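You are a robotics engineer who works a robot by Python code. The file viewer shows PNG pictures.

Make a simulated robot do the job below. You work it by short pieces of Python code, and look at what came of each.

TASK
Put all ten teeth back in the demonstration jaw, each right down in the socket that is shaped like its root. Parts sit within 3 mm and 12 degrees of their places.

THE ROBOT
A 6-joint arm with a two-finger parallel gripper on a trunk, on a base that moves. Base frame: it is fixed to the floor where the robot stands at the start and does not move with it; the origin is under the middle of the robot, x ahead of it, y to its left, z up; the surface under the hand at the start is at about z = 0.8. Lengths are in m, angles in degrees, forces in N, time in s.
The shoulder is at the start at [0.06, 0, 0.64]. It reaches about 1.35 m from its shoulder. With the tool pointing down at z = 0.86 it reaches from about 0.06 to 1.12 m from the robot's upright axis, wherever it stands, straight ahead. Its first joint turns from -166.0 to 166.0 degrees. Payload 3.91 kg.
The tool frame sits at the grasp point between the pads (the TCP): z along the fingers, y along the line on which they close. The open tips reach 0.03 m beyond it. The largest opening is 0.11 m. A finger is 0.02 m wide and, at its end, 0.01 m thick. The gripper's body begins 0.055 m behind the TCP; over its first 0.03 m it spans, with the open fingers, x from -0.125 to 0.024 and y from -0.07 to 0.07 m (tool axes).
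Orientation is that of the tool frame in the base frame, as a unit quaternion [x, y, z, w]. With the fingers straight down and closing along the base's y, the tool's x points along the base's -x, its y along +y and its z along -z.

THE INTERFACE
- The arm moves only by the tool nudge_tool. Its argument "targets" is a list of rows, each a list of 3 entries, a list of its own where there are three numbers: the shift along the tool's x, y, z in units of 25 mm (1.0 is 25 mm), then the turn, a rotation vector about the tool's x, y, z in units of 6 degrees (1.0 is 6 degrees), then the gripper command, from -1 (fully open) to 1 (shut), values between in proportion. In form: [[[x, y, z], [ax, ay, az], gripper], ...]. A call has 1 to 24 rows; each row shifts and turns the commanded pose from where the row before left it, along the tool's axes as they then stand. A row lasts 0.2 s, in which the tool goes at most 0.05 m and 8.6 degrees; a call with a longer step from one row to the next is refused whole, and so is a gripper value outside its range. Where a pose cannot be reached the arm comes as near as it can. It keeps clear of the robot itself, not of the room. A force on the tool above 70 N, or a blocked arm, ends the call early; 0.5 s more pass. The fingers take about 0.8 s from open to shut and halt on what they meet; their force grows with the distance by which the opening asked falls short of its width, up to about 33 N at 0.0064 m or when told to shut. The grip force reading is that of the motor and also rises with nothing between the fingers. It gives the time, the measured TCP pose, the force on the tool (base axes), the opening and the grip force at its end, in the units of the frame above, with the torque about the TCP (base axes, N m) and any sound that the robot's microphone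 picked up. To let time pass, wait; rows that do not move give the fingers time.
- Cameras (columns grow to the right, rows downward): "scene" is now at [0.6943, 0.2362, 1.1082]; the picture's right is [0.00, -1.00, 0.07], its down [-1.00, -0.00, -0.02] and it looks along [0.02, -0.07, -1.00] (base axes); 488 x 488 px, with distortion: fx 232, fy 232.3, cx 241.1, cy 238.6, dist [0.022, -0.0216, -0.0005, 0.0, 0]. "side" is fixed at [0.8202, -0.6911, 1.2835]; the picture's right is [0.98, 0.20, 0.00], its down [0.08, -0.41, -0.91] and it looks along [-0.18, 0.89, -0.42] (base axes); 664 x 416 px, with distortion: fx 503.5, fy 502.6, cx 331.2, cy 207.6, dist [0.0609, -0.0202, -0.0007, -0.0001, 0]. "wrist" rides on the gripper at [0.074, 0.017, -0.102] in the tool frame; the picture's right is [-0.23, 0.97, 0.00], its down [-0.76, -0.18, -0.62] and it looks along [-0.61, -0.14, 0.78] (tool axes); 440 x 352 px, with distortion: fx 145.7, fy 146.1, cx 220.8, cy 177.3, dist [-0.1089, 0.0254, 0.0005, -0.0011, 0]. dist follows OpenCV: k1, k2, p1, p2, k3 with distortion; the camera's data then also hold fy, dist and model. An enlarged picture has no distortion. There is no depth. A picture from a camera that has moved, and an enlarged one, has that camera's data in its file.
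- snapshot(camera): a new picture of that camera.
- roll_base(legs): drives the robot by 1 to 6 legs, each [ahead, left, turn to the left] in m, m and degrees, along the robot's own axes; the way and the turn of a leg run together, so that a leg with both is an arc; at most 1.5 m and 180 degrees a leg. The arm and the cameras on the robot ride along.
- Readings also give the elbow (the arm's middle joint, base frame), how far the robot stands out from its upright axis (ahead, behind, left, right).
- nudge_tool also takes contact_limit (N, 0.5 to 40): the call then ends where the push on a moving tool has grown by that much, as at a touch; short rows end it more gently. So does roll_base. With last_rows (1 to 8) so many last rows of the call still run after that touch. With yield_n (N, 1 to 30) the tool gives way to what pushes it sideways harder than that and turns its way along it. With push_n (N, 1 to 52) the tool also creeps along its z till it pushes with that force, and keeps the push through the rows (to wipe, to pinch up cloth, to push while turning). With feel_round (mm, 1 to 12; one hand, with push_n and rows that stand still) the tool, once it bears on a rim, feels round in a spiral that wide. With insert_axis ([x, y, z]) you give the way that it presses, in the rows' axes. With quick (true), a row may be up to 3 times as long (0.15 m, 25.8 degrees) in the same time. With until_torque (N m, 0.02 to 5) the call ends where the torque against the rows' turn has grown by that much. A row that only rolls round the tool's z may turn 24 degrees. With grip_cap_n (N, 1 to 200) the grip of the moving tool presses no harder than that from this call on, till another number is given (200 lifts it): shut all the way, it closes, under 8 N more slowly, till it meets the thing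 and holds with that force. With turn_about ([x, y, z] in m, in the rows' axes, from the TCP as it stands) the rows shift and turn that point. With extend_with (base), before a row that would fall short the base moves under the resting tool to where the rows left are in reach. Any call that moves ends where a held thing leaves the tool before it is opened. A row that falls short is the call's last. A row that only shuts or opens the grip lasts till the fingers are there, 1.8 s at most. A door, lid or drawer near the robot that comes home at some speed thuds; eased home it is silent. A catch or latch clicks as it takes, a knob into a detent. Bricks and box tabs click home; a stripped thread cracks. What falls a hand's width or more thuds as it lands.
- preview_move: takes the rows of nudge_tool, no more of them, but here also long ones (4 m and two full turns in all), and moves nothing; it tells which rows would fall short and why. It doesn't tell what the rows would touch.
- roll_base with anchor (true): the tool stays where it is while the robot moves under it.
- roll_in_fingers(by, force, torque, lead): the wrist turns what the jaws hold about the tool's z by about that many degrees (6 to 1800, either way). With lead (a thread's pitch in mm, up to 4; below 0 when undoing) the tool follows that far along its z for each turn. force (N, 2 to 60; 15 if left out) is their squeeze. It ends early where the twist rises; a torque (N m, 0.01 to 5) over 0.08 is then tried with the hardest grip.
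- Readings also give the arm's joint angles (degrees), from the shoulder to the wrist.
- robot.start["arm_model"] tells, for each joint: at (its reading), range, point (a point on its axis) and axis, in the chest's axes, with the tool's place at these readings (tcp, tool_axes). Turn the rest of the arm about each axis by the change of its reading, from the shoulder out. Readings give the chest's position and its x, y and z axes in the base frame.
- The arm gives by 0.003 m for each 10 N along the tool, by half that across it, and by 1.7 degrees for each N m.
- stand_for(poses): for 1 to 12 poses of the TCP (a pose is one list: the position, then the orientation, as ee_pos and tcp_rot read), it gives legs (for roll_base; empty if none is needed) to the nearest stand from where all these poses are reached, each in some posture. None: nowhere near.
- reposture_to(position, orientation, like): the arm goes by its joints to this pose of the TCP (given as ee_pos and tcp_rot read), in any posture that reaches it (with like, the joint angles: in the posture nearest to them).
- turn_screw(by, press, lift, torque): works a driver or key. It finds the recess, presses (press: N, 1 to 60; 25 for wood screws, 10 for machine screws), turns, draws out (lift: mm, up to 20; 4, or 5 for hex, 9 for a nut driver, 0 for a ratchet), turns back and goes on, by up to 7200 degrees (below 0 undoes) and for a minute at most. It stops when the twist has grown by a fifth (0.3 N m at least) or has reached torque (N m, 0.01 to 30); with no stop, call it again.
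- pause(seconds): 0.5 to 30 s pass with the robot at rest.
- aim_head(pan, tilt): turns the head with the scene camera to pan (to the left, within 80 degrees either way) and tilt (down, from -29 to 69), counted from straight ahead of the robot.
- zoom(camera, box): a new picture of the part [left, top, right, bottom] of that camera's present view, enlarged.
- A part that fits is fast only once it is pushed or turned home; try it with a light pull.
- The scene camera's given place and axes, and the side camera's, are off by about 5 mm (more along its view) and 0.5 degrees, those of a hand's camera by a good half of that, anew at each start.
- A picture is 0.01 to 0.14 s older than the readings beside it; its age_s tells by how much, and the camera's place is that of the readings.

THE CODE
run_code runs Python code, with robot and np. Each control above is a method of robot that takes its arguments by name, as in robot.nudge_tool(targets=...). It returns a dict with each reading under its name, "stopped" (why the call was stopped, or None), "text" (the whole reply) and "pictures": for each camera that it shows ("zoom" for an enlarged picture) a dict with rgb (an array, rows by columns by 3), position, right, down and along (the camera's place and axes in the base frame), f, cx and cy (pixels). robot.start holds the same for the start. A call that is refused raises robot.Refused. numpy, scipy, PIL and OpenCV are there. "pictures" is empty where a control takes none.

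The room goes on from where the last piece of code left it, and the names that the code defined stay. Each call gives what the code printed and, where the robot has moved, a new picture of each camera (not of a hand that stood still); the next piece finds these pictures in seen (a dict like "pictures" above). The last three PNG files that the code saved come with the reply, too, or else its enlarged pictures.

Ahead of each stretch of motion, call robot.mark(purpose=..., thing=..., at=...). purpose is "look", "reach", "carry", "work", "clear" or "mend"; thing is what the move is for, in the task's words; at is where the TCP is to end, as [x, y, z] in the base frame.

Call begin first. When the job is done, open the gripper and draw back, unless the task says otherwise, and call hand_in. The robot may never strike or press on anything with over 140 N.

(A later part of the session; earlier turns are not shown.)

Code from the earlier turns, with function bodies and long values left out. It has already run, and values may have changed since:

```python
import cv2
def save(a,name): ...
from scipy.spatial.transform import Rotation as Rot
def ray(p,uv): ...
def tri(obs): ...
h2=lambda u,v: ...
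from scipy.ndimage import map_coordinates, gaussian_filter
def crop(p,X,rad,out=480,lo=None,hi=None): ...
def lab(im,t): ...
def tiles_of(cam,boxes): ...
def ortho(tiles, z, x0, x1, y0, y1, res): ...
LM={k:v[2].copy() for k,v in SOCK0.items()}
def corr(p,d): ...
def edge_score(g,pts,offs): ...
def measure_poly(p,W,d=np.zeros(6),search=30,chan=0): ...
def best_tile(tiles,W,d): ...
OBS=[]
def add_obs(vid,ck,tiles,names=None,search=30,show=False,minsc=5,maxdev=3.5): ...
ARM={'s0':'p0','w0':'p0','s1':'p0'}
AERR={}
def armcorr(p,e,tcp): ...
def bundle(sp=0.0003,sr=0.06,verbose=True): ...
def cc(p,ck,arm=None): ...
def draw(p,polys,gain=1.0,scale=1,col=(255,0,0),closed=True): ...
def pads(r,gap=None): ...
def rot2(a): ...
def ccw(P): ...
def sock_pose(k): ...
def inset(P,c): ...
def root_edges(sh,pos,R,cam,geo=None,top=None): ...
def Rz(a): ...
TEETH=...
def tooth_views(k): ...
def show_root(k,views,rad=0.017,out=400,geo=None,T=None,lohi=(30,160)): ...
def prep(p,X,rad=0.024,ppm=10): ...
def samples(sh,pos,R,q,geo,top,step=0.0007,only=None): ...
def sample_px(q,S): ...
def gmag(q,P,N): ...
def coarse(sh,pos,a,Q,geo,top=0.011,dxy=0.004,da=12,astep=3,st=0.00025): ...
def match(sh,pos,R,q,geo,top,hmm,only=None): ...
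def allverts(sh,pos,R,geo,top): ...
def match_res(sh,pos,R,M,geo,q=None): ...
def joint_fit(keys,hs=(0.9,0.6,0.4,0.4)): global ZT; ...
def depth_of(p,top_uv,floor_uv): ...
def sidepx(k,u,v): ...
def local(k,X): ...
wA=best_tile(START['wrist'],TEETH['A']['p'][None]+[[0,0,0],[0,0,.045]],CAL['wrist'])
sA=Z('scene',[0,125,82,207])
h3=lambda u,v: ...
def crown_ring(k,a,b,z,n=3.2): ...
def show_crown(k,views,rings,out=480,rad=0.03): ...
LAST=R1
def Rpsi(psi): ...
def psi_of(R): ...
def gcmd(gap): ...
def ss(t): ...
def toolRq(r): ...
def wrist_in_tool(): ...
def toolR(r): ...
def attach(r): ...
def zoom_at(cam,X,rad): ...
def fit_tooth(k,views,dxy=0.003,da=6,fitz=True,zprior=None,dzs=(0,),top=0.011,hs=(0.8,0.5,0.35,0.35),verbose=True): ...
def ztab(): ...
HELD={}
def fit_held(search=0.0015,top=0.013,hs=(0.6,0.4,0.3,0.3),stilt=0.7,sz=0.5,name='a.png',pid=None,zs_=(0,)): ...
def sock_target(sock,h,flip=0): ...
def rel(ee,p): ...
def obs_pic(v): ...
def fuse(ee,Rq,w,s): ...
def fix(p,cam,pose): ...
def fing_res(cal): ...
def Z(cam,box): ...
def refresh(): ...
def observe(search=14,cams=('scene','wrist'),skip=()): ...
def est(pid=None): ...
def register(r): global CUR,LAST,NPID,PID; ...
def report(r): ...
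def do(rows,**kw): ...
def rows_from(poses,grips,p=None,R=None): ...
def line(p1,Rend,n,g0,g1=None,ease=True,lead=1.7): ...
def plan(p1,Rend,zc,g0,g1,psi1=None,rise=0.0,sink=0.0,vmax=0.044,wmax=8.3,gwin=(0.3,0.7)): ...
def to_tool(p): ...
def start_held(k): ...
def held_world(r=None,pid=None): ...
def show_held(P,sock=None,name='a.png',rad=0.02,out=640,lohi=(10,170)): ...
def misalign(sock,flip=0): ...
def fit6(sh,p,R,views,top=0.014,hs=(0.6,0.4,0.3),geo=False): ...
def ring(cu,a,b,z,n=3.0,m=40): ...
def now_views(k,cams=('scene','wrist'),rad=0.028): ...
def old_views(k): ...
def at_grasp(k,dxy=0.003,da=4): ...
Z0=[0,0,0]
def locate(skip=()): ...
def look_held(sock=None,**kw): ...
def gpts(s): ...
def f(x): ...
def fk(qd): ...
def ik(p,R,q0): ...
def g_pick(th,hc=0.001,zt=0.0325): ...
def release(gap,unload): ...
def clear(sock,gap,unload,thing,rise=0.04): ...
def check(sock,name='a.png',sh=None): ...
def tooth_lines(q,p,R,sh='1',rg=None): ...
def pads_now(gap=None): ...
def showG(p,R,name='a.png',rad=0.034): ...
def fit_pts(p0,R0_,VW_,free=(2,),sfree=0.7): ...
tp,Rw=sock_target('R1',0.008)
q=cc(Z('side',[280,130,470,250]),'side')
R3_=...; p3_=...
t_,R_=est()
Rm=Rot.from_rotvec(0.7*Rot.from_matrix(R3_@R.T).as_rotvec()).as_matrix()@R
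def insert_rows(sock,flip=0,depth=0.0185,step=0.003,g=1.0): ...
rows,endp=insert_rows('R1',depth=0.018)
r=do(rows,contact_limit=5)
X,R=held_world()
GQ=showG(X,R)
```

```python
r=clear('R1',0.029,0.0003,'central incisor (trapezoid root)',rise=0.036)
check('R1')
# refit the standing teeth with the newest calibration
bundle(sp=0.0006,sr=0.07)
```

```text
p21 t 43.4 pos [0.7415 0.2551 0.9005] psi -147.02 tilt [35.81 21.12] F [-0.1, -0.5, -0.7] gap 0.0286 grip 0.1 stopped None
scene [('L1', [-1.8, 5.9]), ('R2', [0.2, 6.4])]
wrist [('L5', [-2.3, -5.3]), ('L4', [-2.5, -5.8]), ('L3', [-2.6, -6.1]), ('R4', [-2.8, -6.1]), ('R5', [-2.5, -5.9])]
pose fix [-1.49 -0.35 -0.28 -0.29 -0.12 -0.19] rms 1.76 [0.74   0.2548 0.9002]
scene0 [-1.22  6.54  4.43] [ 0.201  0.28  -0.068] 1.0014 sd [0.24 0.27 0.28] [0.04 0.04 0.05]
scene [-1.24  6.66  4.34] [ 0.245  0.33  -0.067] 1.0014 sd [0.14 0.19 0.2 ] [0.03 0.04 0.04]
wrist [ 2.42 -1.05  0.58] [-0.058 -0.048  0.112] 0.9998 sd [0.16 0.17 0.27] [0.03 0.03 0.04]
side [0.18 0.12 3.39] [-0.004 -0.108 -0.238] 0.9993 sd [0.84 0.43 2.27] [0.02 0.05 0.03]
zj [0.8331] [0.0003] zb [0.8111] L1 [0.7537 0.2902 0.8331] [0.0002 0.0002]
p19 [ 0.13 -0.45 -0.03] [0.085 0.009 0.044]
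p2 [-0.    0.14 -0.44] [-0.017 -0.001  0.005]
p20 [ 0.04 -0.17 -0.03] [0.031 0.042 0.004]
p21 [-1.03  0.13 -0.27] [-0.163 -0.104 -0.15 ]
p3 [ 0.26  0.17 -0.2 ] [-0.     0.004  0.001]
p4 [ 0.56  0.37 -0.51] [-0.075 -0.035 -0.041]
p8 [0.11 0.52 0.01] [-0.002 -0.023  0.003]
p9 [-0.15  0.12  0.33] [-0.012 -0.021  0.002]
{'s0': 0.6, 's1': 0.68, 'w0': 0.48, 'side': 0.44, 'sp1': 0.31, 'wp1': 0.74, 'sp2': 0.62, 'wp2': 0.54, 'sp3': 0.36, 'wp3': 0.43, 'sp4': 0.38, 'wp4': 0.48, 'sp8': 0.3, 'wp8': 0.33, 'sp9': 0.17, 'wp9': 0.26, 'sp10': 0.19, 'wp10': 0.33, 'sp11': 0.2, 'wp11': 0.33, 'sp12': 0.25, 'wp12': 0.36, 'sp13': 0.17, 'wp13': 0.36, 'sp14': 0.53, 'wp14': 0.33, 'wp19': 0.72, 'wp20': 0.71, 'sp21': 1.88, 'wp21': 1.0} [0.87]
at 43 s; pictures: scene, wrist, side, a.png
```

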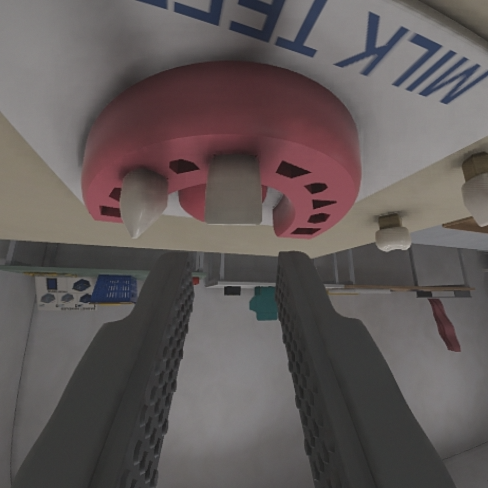

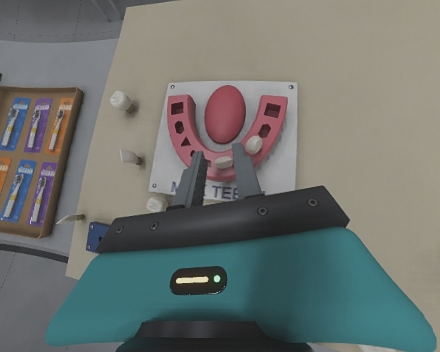

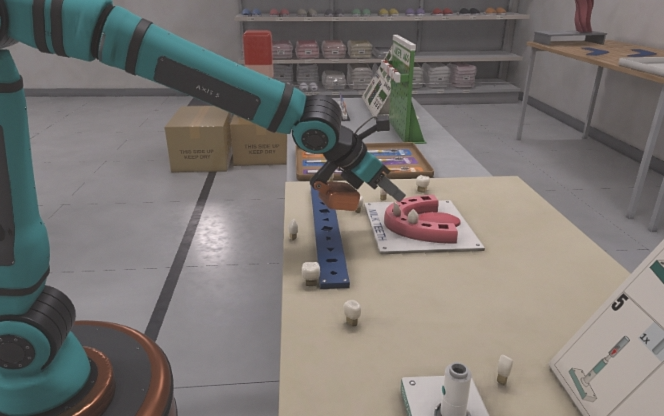

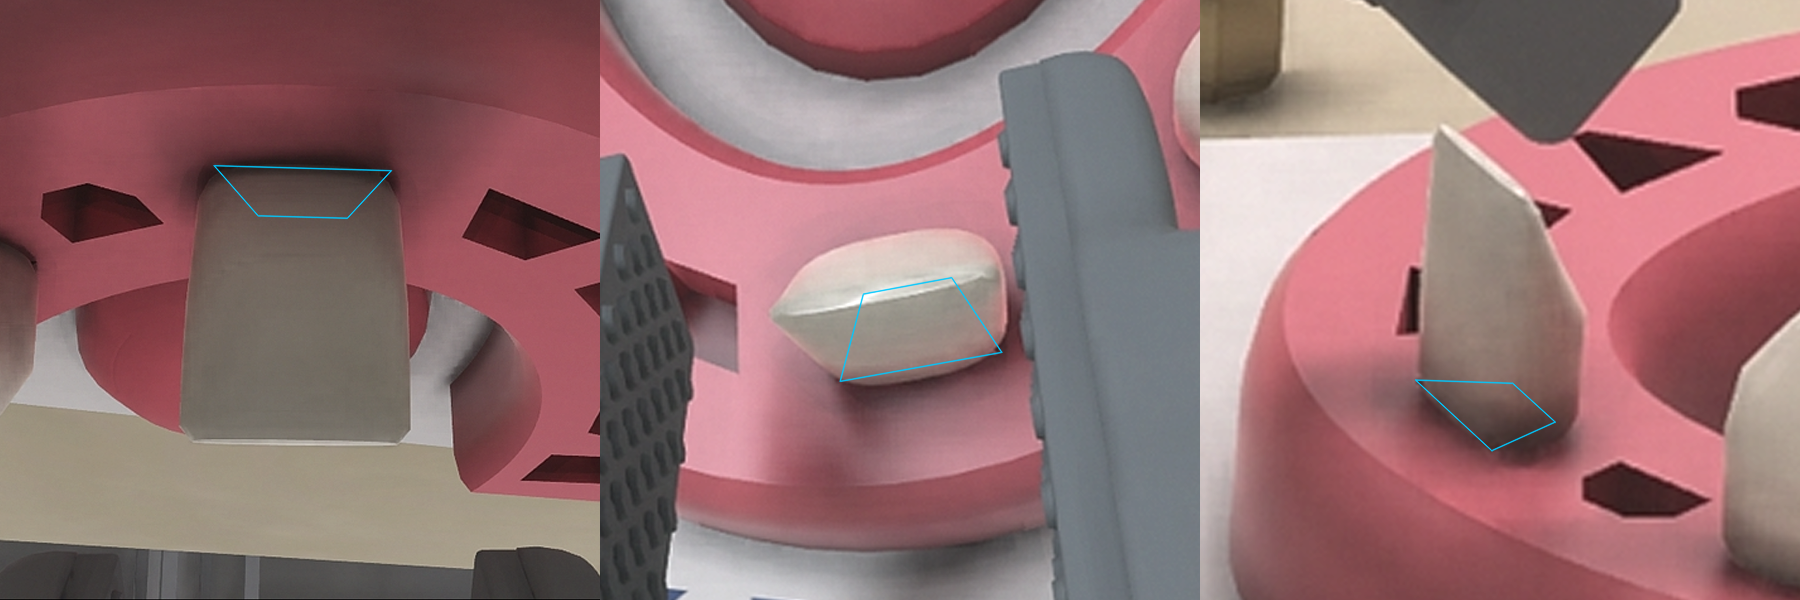

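```python
bad={'p9','p10','p11','p12','p19','p20','p21'}
keepA=AERR['p21'].copy()
OBS[:]=[o for o in OBS if ARM.get(o[0]) not in bad]
for v in [v for v,a in ARM.items() if a in bad]: del ARM[v]
bundle(sp=0.0006,sr=0.07); AERR['p21']=np.r_[0,0,0,0,0,0.]
for k in 'ABCDEFHJ':
    TEETH[k]['p'][2]=ztab(); V=old_views(k)
    if k in 'ABCD':
        V+=[v for v in now_views(k,('scene','wrist'))]
    if k=='A': V+=[cc(wA,'wrist','p0'),cc(sA,'scene','p0')]
    fit_tooth(k,V,fitz=False,dxy=0.003,da=6); TEETH[k]['V']=V
save(np.vstack([np.hstack([show_root(k,TEETH[k]['V'][:4],out=330) for k in 'A']),np.hstack([show_root(k,TEETH[k]['V'][:4],out=330) for k in 'C'])]),'a.png')
save(np.vstack([np.hstack([show_root(k,TEETH[k]['V'][:2],out=330) for k in ks_]) for ks_ in ('BDE','FHJ')]),'b.png')
CROWN={'1':(6.5,11),'2':(6.2,9.2),'3':(8.8,10.7),'4':(11,14.5),'5':(16,16)}
def finger_room(sock,nb,gap):
    c,a,_=sock_pose(sock); c2,a2,_=sock_pose(nb)
    P=(ring(0,*CROWN[nb[1]],0,n=3.2,m=200)[:,:2]@rot2(a2).T+c2-c)@rot2(a)*1e3
    dx=np.maximum(np.maximum(gap/2-abs(P[:,0]),abs(P[:,0])-gap/2-11),0); dy=np.maximum(abs(P[:,1])-10.5,0)
    return round(float(np.hypot(dx,dy).min()),1)
for s_,n_,g in [('L1','R1',12),('R2','R1',11),('R2','R3',11),('L2','L1',11),('L3','L2',16),('R4','R3',21),('R5','R4',31)]: print(s_,n_,finger_room(s_,n_,g),finger_room(s_,n_,g+8))
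```

```text
scene0 [-1.24  6.69  4.3 ] [ 0.18   0.294 -0.069] 1.0028 sd [0.27 0.3  0.3 ] [0.05 0.05 0.08]
scene [-1.34  6.66  4.34] [ 0.226  0.354 -0.072] 1.0028 sd [0.18 0.2  0.23] [0.04 0.05 0.07]
wrist [ 2.44 -1.16  0.72] [-0.031 -0.067  0.122] 0.9999 sd [0.23 0.23 0.3 ] [0.04 0.05 0.06]
side [-0.45 -0.16  2.71] [-0.021 -0.086 -0.227] 1.0001 sd [1.15 0.47 2.33] [0.02 0.07 0.04]
zj [0.8331] [0.0003] zb [0.8111] L1 [0.7535 0.29   0.8331] [0.0004 0.0003]
p0 [-0.31 -0.26  0.32] [-0.032 -0.026  0.021]
p1 [0.29 0.35 0.21] [0.027 0.01  0.044]
p13 [-0.09 -0.66  0.03] [-0.068  0.018 -0.011]
p14 [ 0.2  -0.53  0.36] [ 0.039 -0.004 -0.019]
p2 [-0.26  0.19 -0.36] [0.01  0.008 0.012]
p3 [-0.    0.21 -0.13] [0.03  0.013 0.006]
p4 [ 0.3   0.44 -0.47] [-0.055 -0.023 -0.042]
p8 [-0.07  0.26  0.07] [ 0.011 -0.019 -0.016]
{'s0': 0.53, 's1': 0.67, 'w0': 0.45, 'side': 0.42, 'sp1': 0.23, 'wp1': 0.72, 'sp2': 0.42, 'wp2': 0.43, 'sp3': 0.23, 'wp3': 0.36, 'sp4': 0.33, 'wp4': 0.46, 'sp8': 0.26, 'wp8': 0.35, 'sp13': 0.32, 'wp13': 0.43, 'sp14': 0.44, 'wp14': 0.31} [0.8]
A moved [ 0.2  -1.03 -0.04] 1.61 -> [572.2  493.41 799.05 226.61] sd [0.02 0.05 0.05 0.41] cost 94.4 [45, 53, 14, 22, 50]
B moved [ 1.77 -0.95  0.34] 0.2 -> [806.31 493.5  799.43  73.88] sd [0.02 0.03 0.02 0.09] cost 96.0 [31, 29, 100, 44]
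C moved [ 0.48 -1.45  0.  ] -0.57 -> [718.27 417.4  799.09 131.57] sd [0.02 0.03 0.02 0.3 ] cost 67.5 [63, 48, 29, 21]
D moved [ 1.36 -1.35  0.02] -1.21 -> [669.13 338.67 799.11  -0.21] sd [0.03 0.03 0.03 0.21] cost 30.5 [77, 17, 17]
E moved [ 0.37 -1.36 -0.1 ] -2.5 -> [561.4  181.24 798.99  39.33] sd [0.02 0.04 0.04 0.23] cost 39.1 [86, 25]
F moved [ 0.44 -0.35 -0.17] -0.19 -> [635.07  30.22 798.92  14.5 ] sd [0.03 0.02 0.02 0.14] cost 77.6 [65, 73]
H moved [ 0.33 -1.64 -0.03] 0.02 -> [722.93 -64.76 799.06  54.84] sd [0.02 0.02 0.02 0.19] cost 68.7 [84, 72]
J moved [-0.06 -0.93  0.04] 0.45 -> [ 934.26 -144.81  799.13   61.23] sd [0.02 0.03 0.02 0.38] cost 46.2 [50, 45]
L1 R1 3.1 4.8
R2 R1 1.3 3.6
R2 R3 0.9 2.7
L2 L1 1.3 3.7
L3 L2 3.7 6.5
R4 R3 7.6 10.0
R5 R4 10.7 13.3
at 43 s; pictures: a.png, b.png
```

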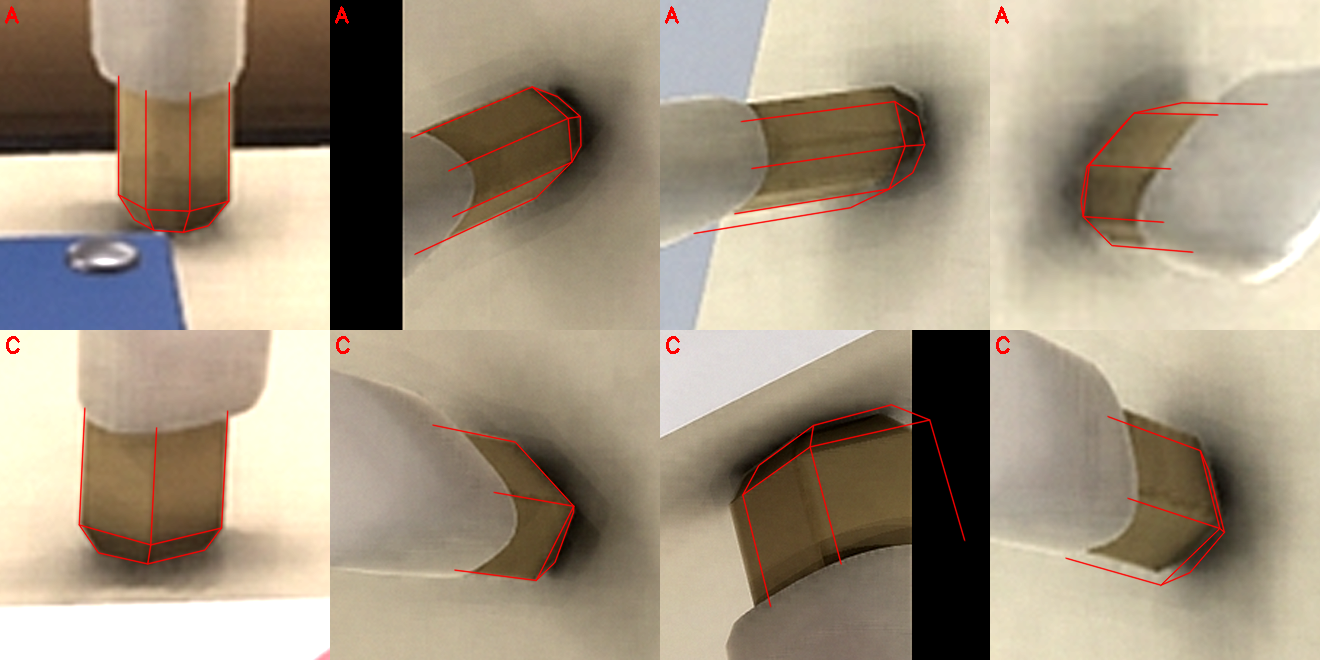

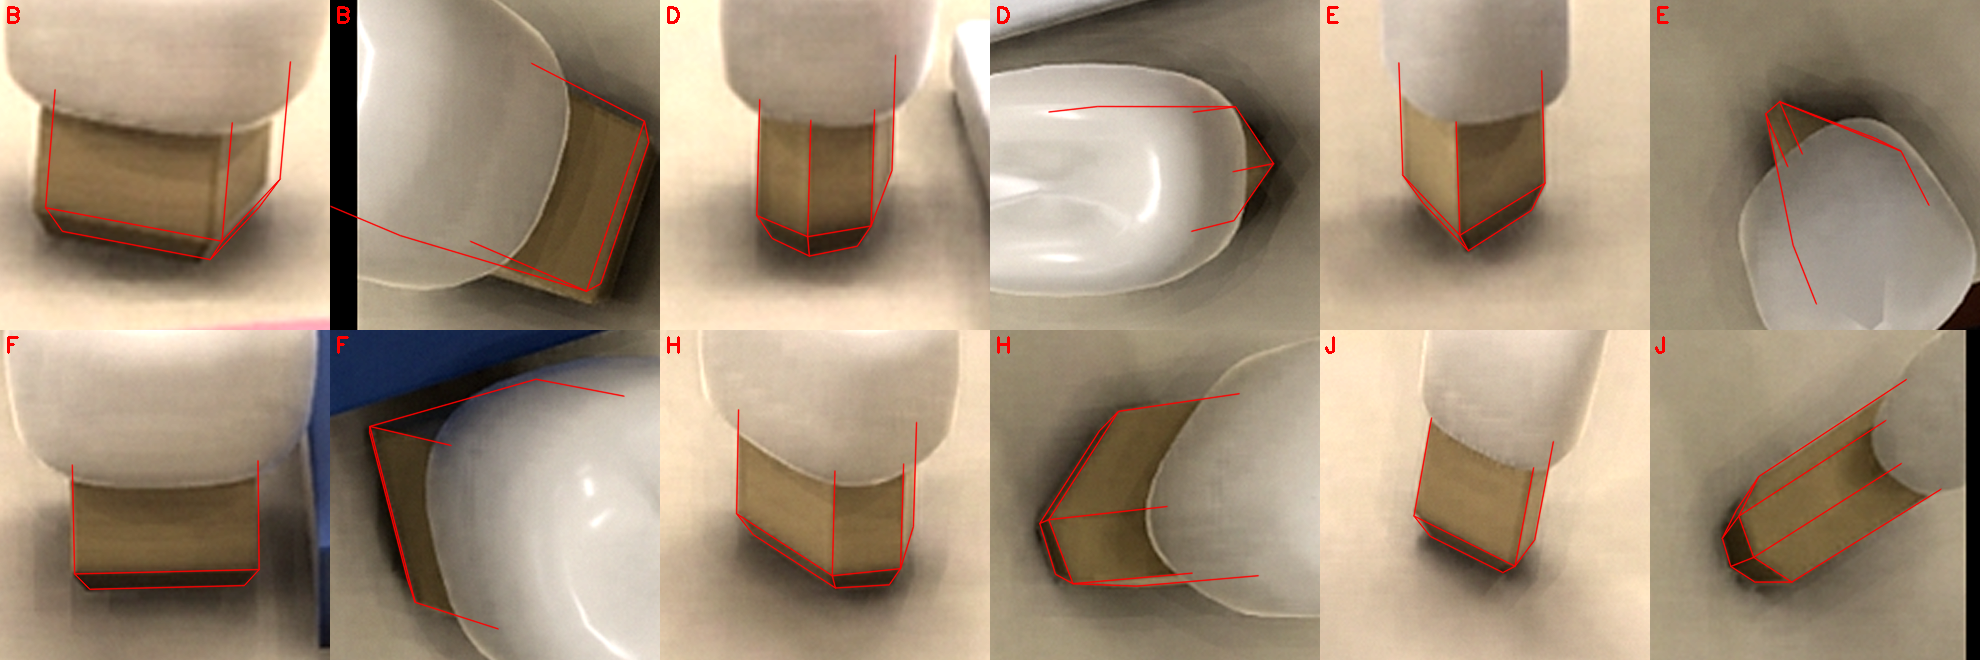

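```python
TEETH['B']['p'][2]=ztab(); fit_tooth('B',old_views('B'),fitz=False,dxy=0.003,da=4)
THICK={'1':0.013,'2':0.0125,'3':0.0175,'4':0.022,'5':0.032}
COFF={'1':0.0,'2':0.0,'3':-0.0008,'4':0,'5':0}
NAME={'1':'central incisor (trapezoid root)','2':'lateral incisor (D-shaped root)','3':'canine (triangular root)','4':'first molar (hexagonal root)','5':'second molar (square root)'}
GZ=0.0488
def reach(k,psi,zc=0.912,g0=None,rise=0,go=True,extra=0.020):
    T=TEETH[k]; tgt=T['p']+Rz(T['a'])@np.array([COFF[T['sh']],0,GZ])
    g0=gcmd(LAST['finger_gap']) if g0 is None else g0
    rows,poses=plan(tgt,Rpsi(psi),zc,g0,gcmd(THICK[T['sh']]+extra),psi1=psi,rise=rise,sink=0.045,gwin=(0.15,0.6))
    q=LAST['joint angles']; lo=[]
    for p,R in poses:
        q,e=ik(p,R,q); lo.append(min((p+R@np.array(v))[2] for v in ([-.085,0,-.027],[-.115,0,-.09],[.085,.017,-.098])))
    print(len(rows),'rows; end joints',q,'lowest camera point',np.round(lo,3))
    if go:
        robot.mark(purpose='reach',thing=NAME[T['sh']],at=tgt.tolist()); r=do(rows); print('aim',tgt); refresh()
        if r['stopped'] is None: at_grasp(k)
    return rows,poses
rows,poses=reach('C',TEETH['C']['a']+90-360,zc=0.918,go=False)
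print(np.array([p for p,_ in poses]))
```

```text
B moved [-1.3  -0.51 -0.01] 0.01 -> [805.01 492.99 799.08  73.89] sd [0.02 0.03 0.02 0.16] cost 82.7 [101, 77]
11 rows; end joints [-32.4  19.9   0.   88.4   0.   71.6 170.8] lowest camera point [0.865 0.883 0.898 0.911 0.924 0.935 0.932 0.916 0.897 0.881 0.875]
[[0.7405 0.2618 0.9059]
 [0.7377 0.2819 0.9151]
 [0.7336 0.3106 0.918 ]
 [0.7294 0.3395 0.918 ]
 [0.7253 0.3683 0.918 ]
 [0.7213 0.3962 0.917 ]
 [0.7189 0.4134 0.9064]
 [0.7183 0.4174 0.8889]
 [0.7183 0.4174 0.8697]
 [0.7183 0.4174 0.8542]
 [0.7183 0.4174 0.8479]]
at 43 s; pictures: none, as the robot has not moved
```

```python
print(robot.preview_move(targets=rows)['text'])
```

```text
every row is in reach
at 43 s; pictures: scene, wrist, side
```

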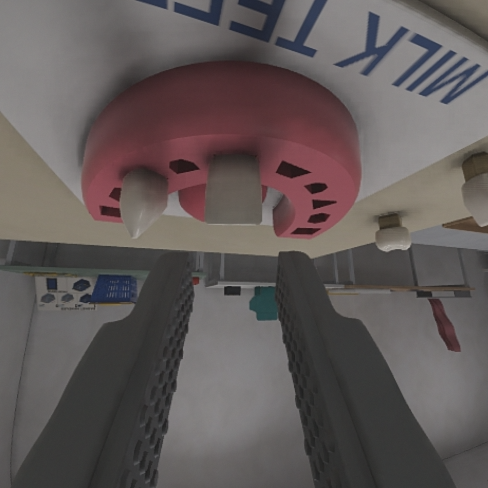

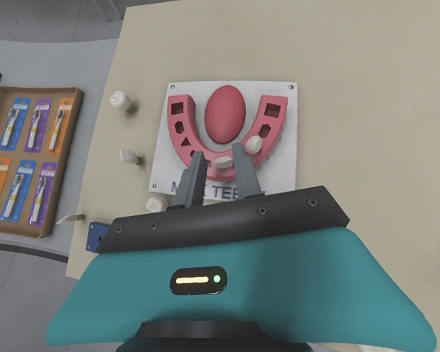

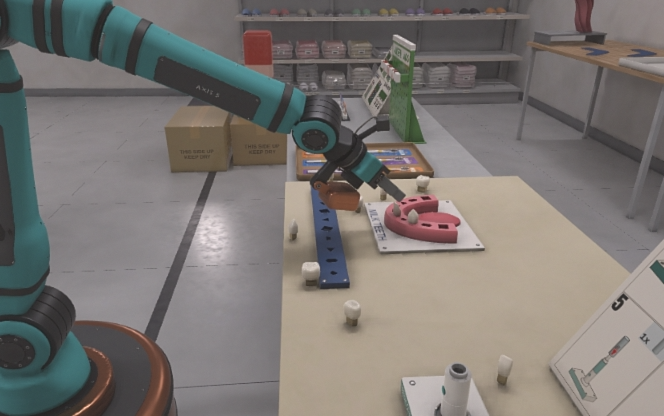

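```python
_=reach('C',TEETH['C']['a']+90-360,zc=0.918); print(LAST['joint angles'])
```

```text
11 rows; end joints [-32.4  19.9   0.   88.4   0.   71.6 170.8] lowest camera point [0.865 0.883 0.898 0.911 0.924 0.935 0.932 0.916 0.897 0.881 0.875]
p22 t 46.0 pos [0.7182 0.4168 0.8473] psi -138.33 tilt [-0.21  0.01] F [-0.3, -0.6, 0.2] gap 0.0326 grip 0.1 stopped None
aim [0.7183 0.4174 0.8479]
C moved [-0.15  0.16 -0.19] 1.36 -> [718.12 417.56 798.91 132.94] sd [0.02 0.02 0.05 0.17] cost 65.2 [43, 34]
root in tool [ 0.54 -0.47 48.44] turn [  0.     0.   -88.73]
[-32.3, 19.5, 0.0, 88.7, 0.2, 71.8, 170.6]
at 46 s; pictures: scene, wrist, side, a.png
```

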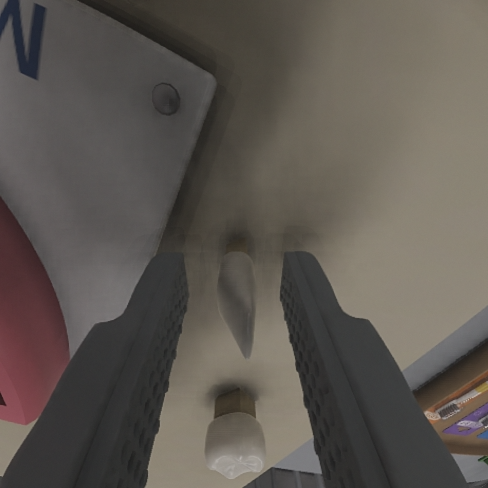

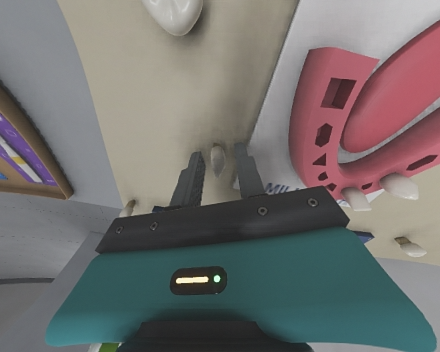

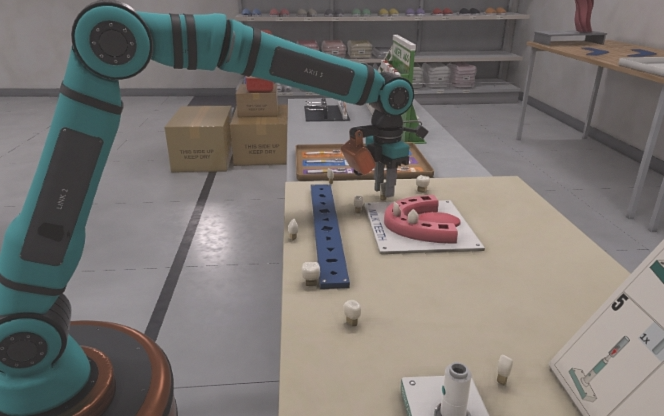

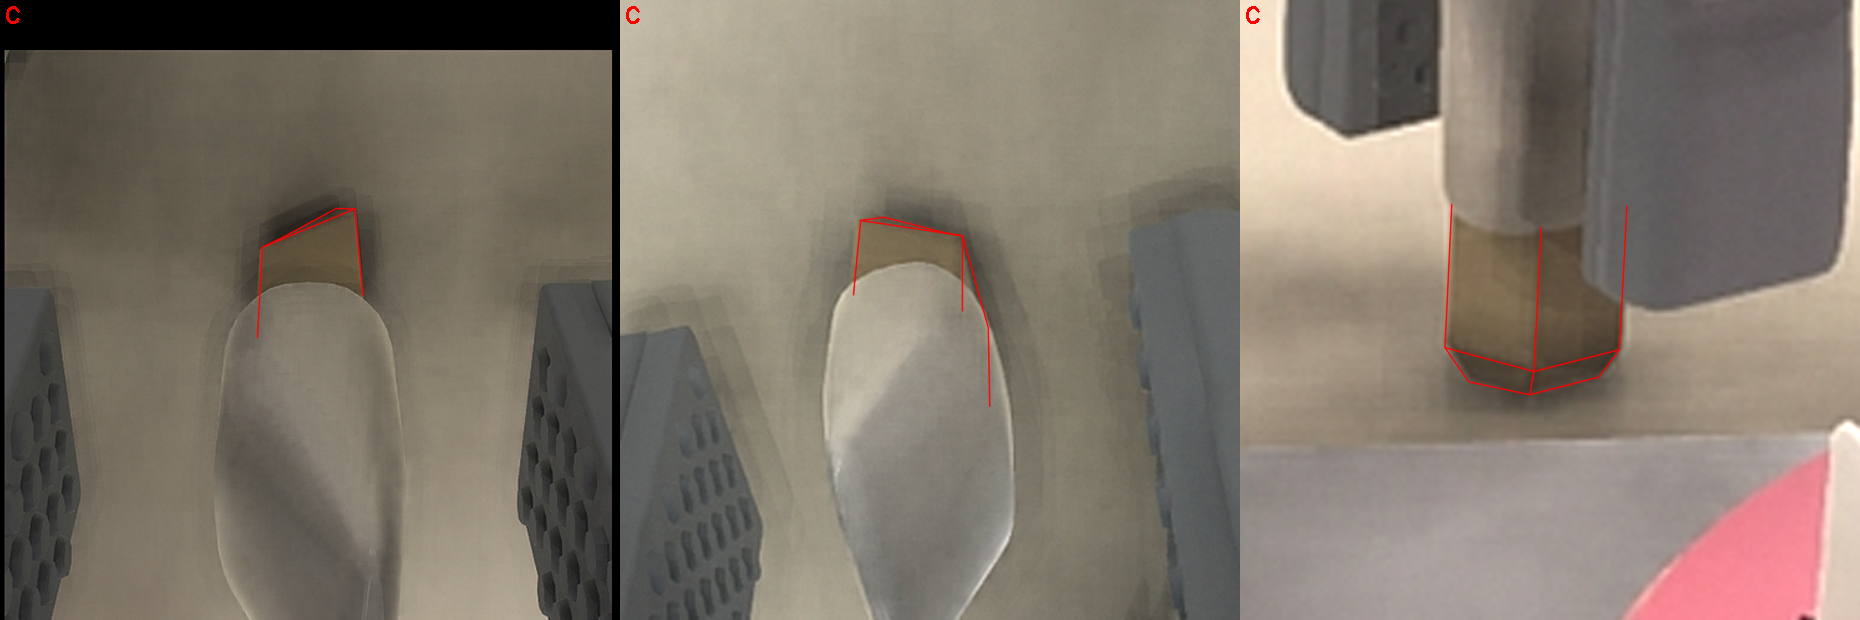

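```python
def grip(k,psi_off,dx=0.0,cap=14,dz=0.0):
    """centre on the tooth while shutting; psi_off = tooth heading minus hand heading, as wanted"""
    T=TEETH[k]; t,R=est(); tgt=T['p']+Rz(T['a'])@np.array([COFF[T['sh']],0,0])
    d=R.T@(tgt-t); d=np.array([d[0]-dx,d[1],dz]); 
    if abs(d[0])<0.0007 and dx==0: d[0]=0
    turn=(T['a']-psi_off-psi_of(R)+180)%360-180
    start_held(k); th=THICK[T['sh']]
    rows=[[(d/0.025).tolist(),[0,0,-turn/6],gcmd(th+0.010)],[Z0,Z0,gcmd(th+0.006)],[Z0,Z0,1.0],[Z0,Z0,1.0]]
    r=do(rows,grip_cap_n=cap)
    Rt=Rz(-turn); HELD['p']=HELD['p']-d; HELD['R']=Rt.T@HELD['R']
    HELD['p0']=HELD['p'].copy(); HELD['R0']=HELD['R'].copy(); refresh()
    return r
r=grip('C',-90)
before=Z('scene',[170,222,310,362])
robot.mark(purpose='carry',thing=NAME['1'],at=[0.7535,0.29,0.866])
r=do([[[0,0,-0.08],Z0,1.0]]*2+[[Z0,Z0,1.0]]*3)
after=Z('scene',[170,222,310,362])
save(np.clip(np.hstack([before['rgb'],after['rgb'],np.abs(before['rgb'].astype(float)-after['rgb'])*3])*1.5,0,255),'b.png')
refresh(); P=fit_held(stilt=0.3,search=0.001); show_held(P)
```

```text
p23 t 47.9 pos [0.7181 0.4172 0.848 ] psi -136.98 tilt [-0.29 -0.12] F [-0.5, -0.5, 2.6] gap 0.0116 grip 14.2 stopped None
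    {'mean force': [0.07, -0.1, 0.75]}
p24 t 49.0 pos [0.7187 0.4183 0.8511] psi -137.03 tilt [-0.35 -0.14] F [0.3, -0.1, -0.1] gap 0.0116 grip 13.4 stopped None
    {'mean force': [-0.09, -0.27, -0.3]}
in hand [ 0.27  0.16 48.59  0.03  0.11 -0.68] first [ 0.54  0.   48.44] sd [0.18 0.05 0.3  0.28 0.33 0.38] cost 10.1 [35, 15]
at 49 s; pictures: scene, wrist, side, b.png, a.png
```

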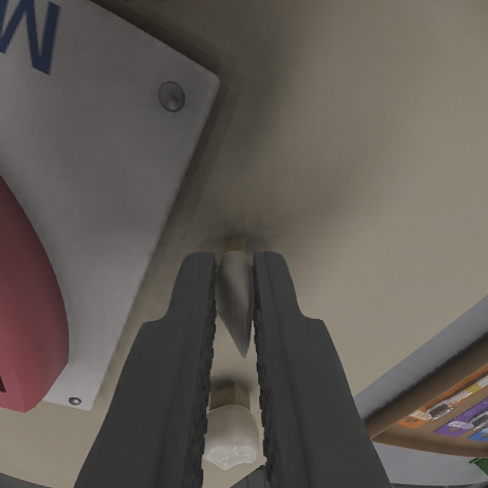

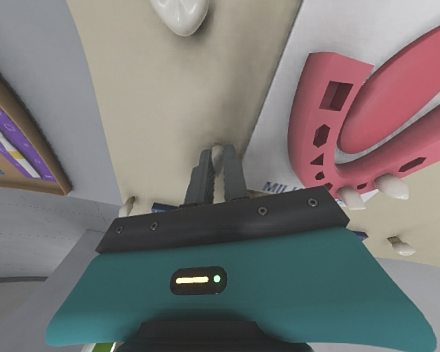

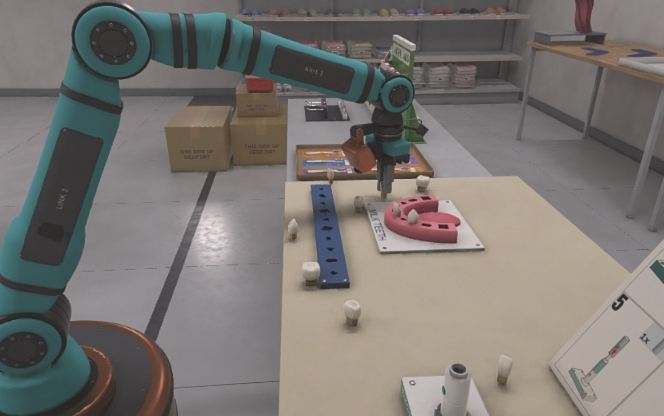

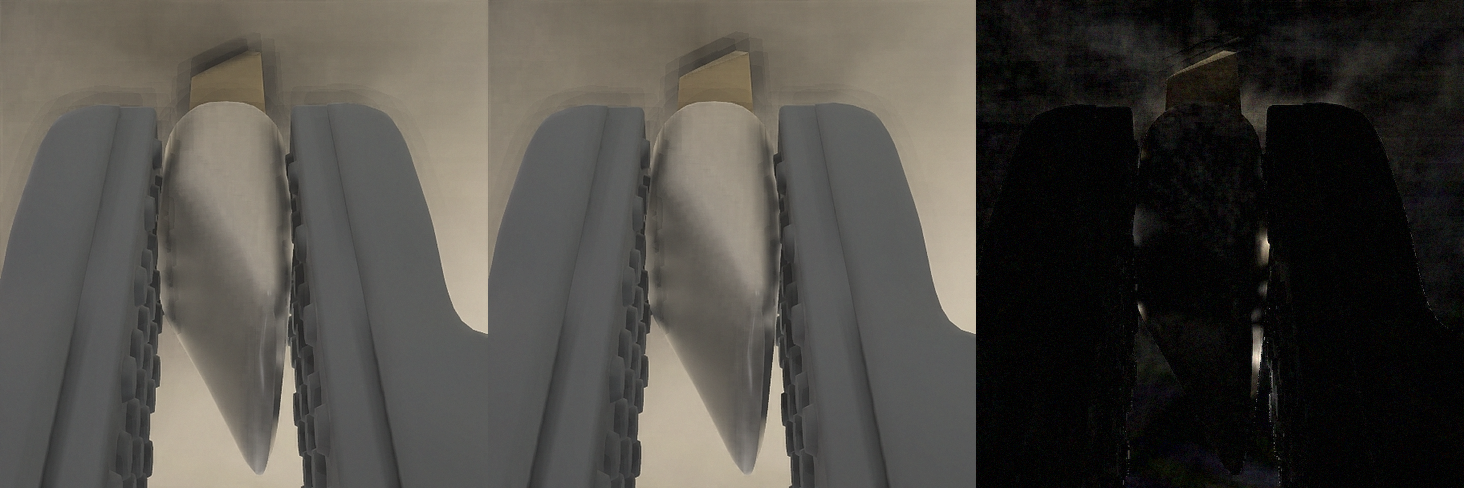

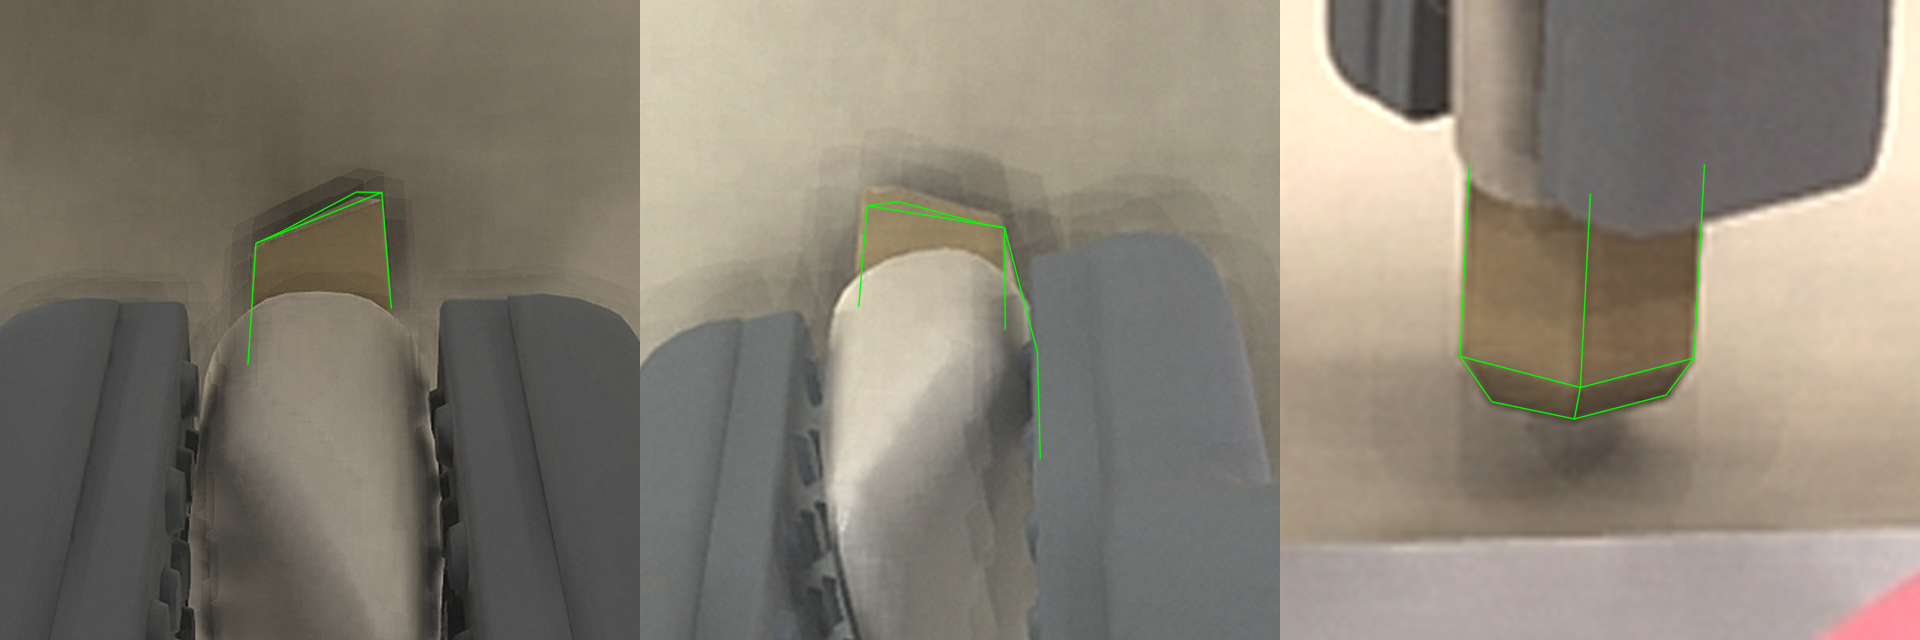

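```python
def prep(p,X,rad=0.024,ppm=10):
    q=crop(p,X,rad,int(2*rad*1e3*ppm)); im=q['rgb'].astype(float)
    nat=p['f']/((np.array(X)-p['position'])@p['along'])/1e3; sig=max(1.2,0.7*ppm/nat)
    L=np.log(gaussian_filter(im,(sig,sig,0))+8)
    F=np.stack([0.45*L.mean(2),2.2*(L[...,1]-L[...,2]),0.7*(L[...,0]-L[...,1])],-1)
    q['gx']=np.gradient(F,axis=1); q['gy']=np.gradient(F,axis=0); q['sig']=sig; q['nat']=nat; q['ppm']=ppm
    s=gaussian_filter(im,(1.5,1.5,0)); gb=np.log((s[...,1]+8)/(s[...,2]+8)); q['gb']=gb
    sat=(s[...,0]-s[...,2])/(s[...,0]+1)
    q['white']=cv2.dilate(((sat<0.13)&(sat>-0.05)&(s[...,0]>75)).astype(np.uint8),np.ones((int(ppm*.4),)*2))>0
    q['white']|=cv2.dilate((im.sum(2)==0).astype(np.uint8),np.ones((11,11)))>0
    return q
HELD['R']=HELD['R0'].copy()
P=fit_held(stilt=0.3,search=0.0012,top=0.010,zs_=(-.0005,0,.0005,.001)); show_held(P)
```

```text
in hand [ 0.87  0.15 49.39  0.02 -0.04 -0.24] first [ 0.54  0.   48.44] sd [0.07 0.04 0.12 0.29 0.3  0.31] cost 16.3 [30, 32]
at 49 s; pictures: a.png
```

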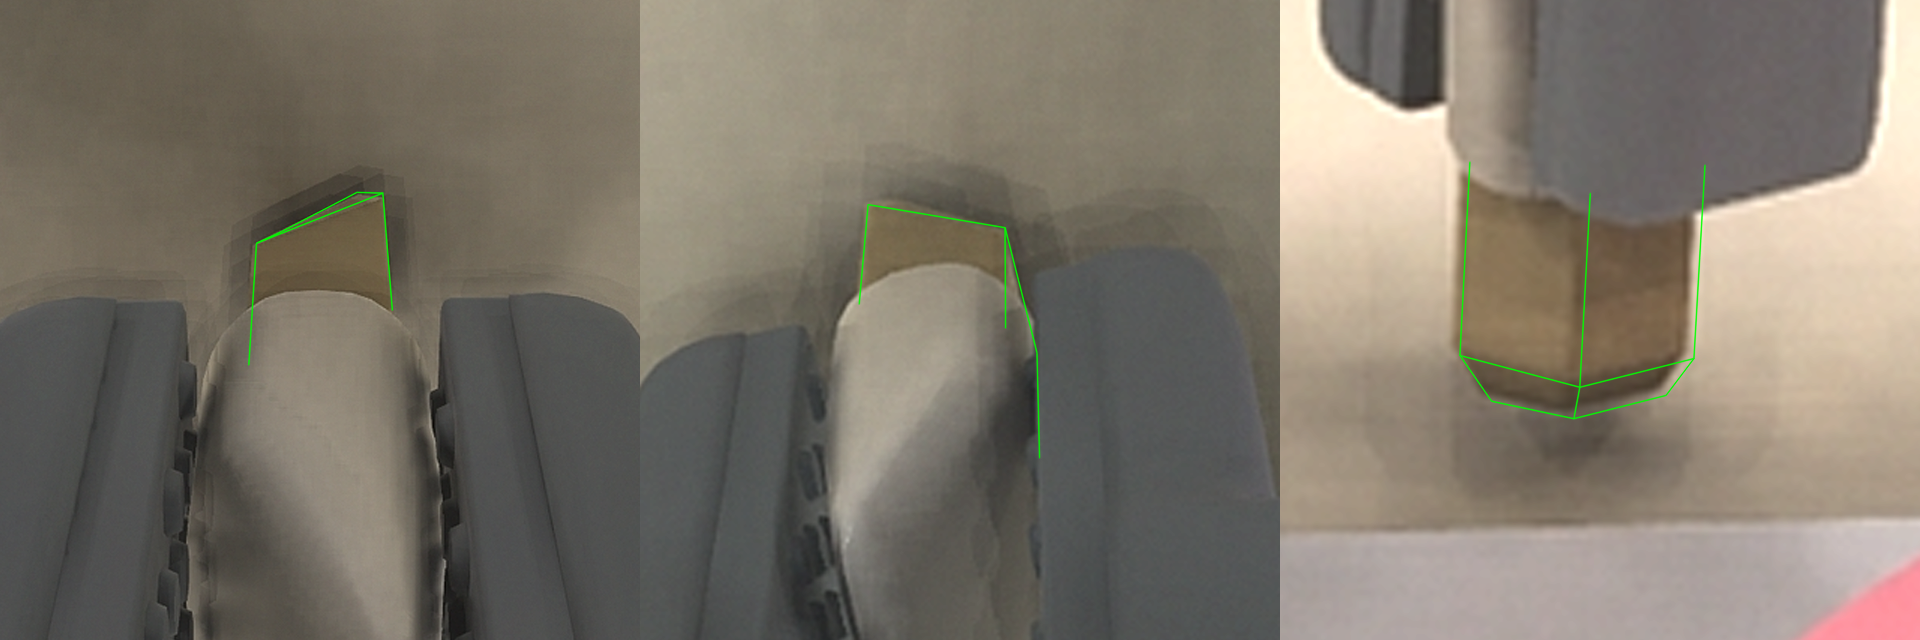

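```python
def carry(sock,flip=0,h=0.008,zc=0.91,rise=0.012,sink=0.004,vmax=0.033,wmax=8.3,skip=()):
    tp,Rw=sock_target(sock,h,flip)
    rows,poses=plan(tp,Rw,zc,1,1,rise=rise,sink=sink,vmax=vmax,wmax=wmax)
    print(len(rows),'rows; aim',tp,round(psi_of(Rw),2),np.round(np.degrees(Rw[:2,2]),2))
    robot.mark(purpose='carry',thing=NAME[sock[1]],at=(tp-[0,0,0.016+h]).tolist())
    r=do(rows)
    if r['stopped'] is None:
        refresh(); locate([sock]+list(skip)); misalign(sock,flip); X,_=held_world()
        show_held([zoom_at(c_,X+[0,0,.008],0.022) for c_ in('scene','wrist')],sock)
    return r
r=carry('L1')
```

```text
10 rows; aim [0.7534 0.2892 0.8905] -89.42 [-0.13 -0.11]
p25 t 51.4 pos [0.7512 0.2888 0.8911] psi -89.52 tilt [-0.01  0.05] F [-0.2, -0.5, -0.1] gap 0.0116 grip 13.5 stopped None
scene [('b1', [4.8, 2.7])]
wrist [('L5', [0.0, 0.9]), ('L4', [-0.1, 1.1]), ('L3', [-0.1, 1.2]), ('L2', [-0.4, 1.4]), ('R4', [-0.1, 1.4]), ('R5', [0.0, 1.4]), ('b1', [-0.5, 1.6]), ('b3', [-0.8, 1.2]), ('b4', [-0.4, 1.0]), ('b5', [-0.1, 1.5]), ('b6', [-0.1, 1.3])]
pose fix [ 0.1   0.09 -0.3   0.03  0.02  0.01] rms 0.66 [0.7513 0.2889 0.8908]
root - socket: world [-2.05 -0.11  8.3 ] tool [-0.08 -2.06 -8.3 ] turn [ 0.19 -0.1  -0.09]
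at 51 s; pictures: scene, wrist, side, a.png
```

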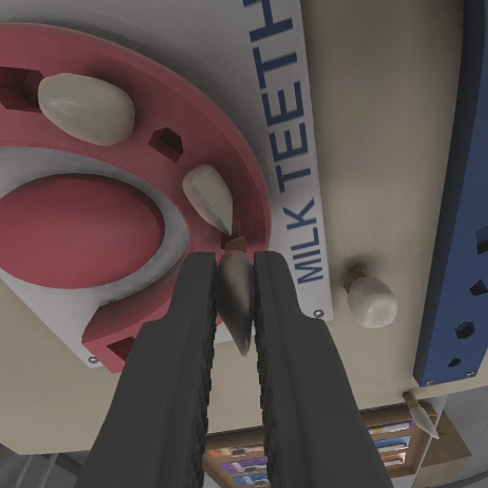

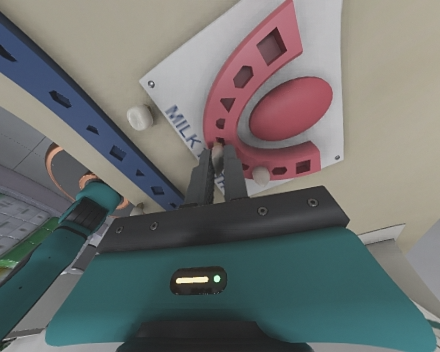

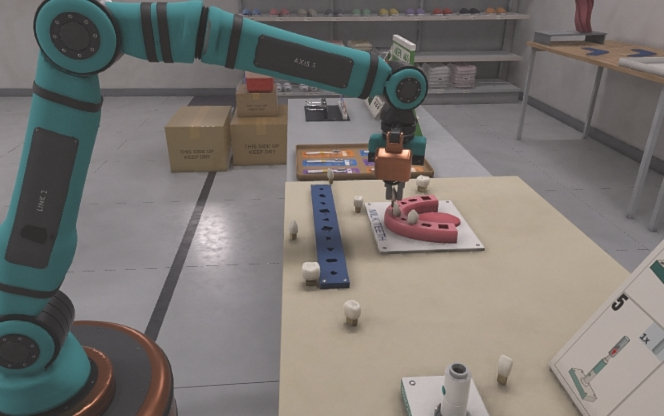

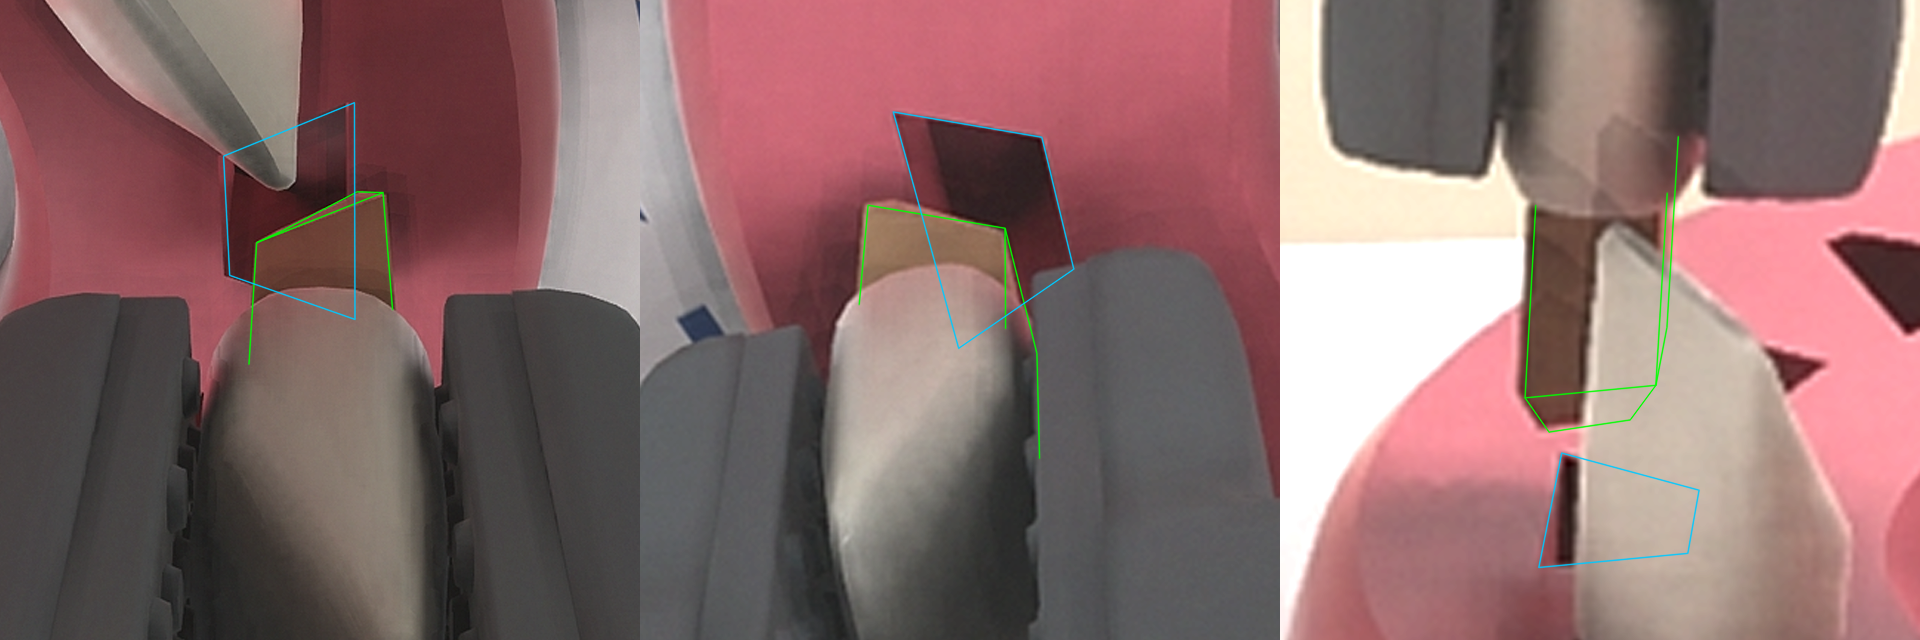

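```python
def insert(sock,flip=0,depth=0.0185,lim=5,skip=()):
    rows,endp=insert_rows(sock,flip,depth)
    r=do(rows,contact_limit=lim); refresh(); locate([sock]+list(skip)); misalign(sock,flip); look_held(sock); return r
r=insert('L1')
```

```text
p26 t 54.2 pos [0.7542 0.2894 0.8664] psi -89.59 tilt [0.04 0.05] F [-0.5, 1.9, 1.4] gap 0.0116 grip 13.8 stopped stopped in row 12: the force on the tool changed by as much as was asked; the commanded pose now lies on the row's line, as far along as the tool got
    {'mean force': [-2.24, 0.34, 2.91], 'stopped in row 12': "the force on the tool changed by as much as was asked; the commanded pose now lies on the row's line, as far along as the tool got"}
scene [('R2', [-5.3, 0.2])]
wrist [('L5', [1.3, -1.9]), ('L4', [1.5, -2.2]), ('L3', [1.6, -2.3]), ('L2', [1.2, -2.0]), ('R4', [0.9, -1.4]), ('R5', [0.8, -1.1]), ('b1', [2.5, -1.2]), ('b2', [0.1, -2.0]), ('b3', [0.8, -1.3]), ('b4', [0.9, -1.0]), ('b5', [0.8, -0.8])]
pose fix [-0.31 -0.21  0.2   0.05 -0.01 -0.01] rms 2.05 [0.7539 0.2892 0.8666]
root - socket: world [  0.61   0.17 -15.89] tool [ 0.14  0.6  15.89] turn [ 0.21 -0.17 -0.17]
at 54 s; pictures: scene, wrist, side, a.png
```

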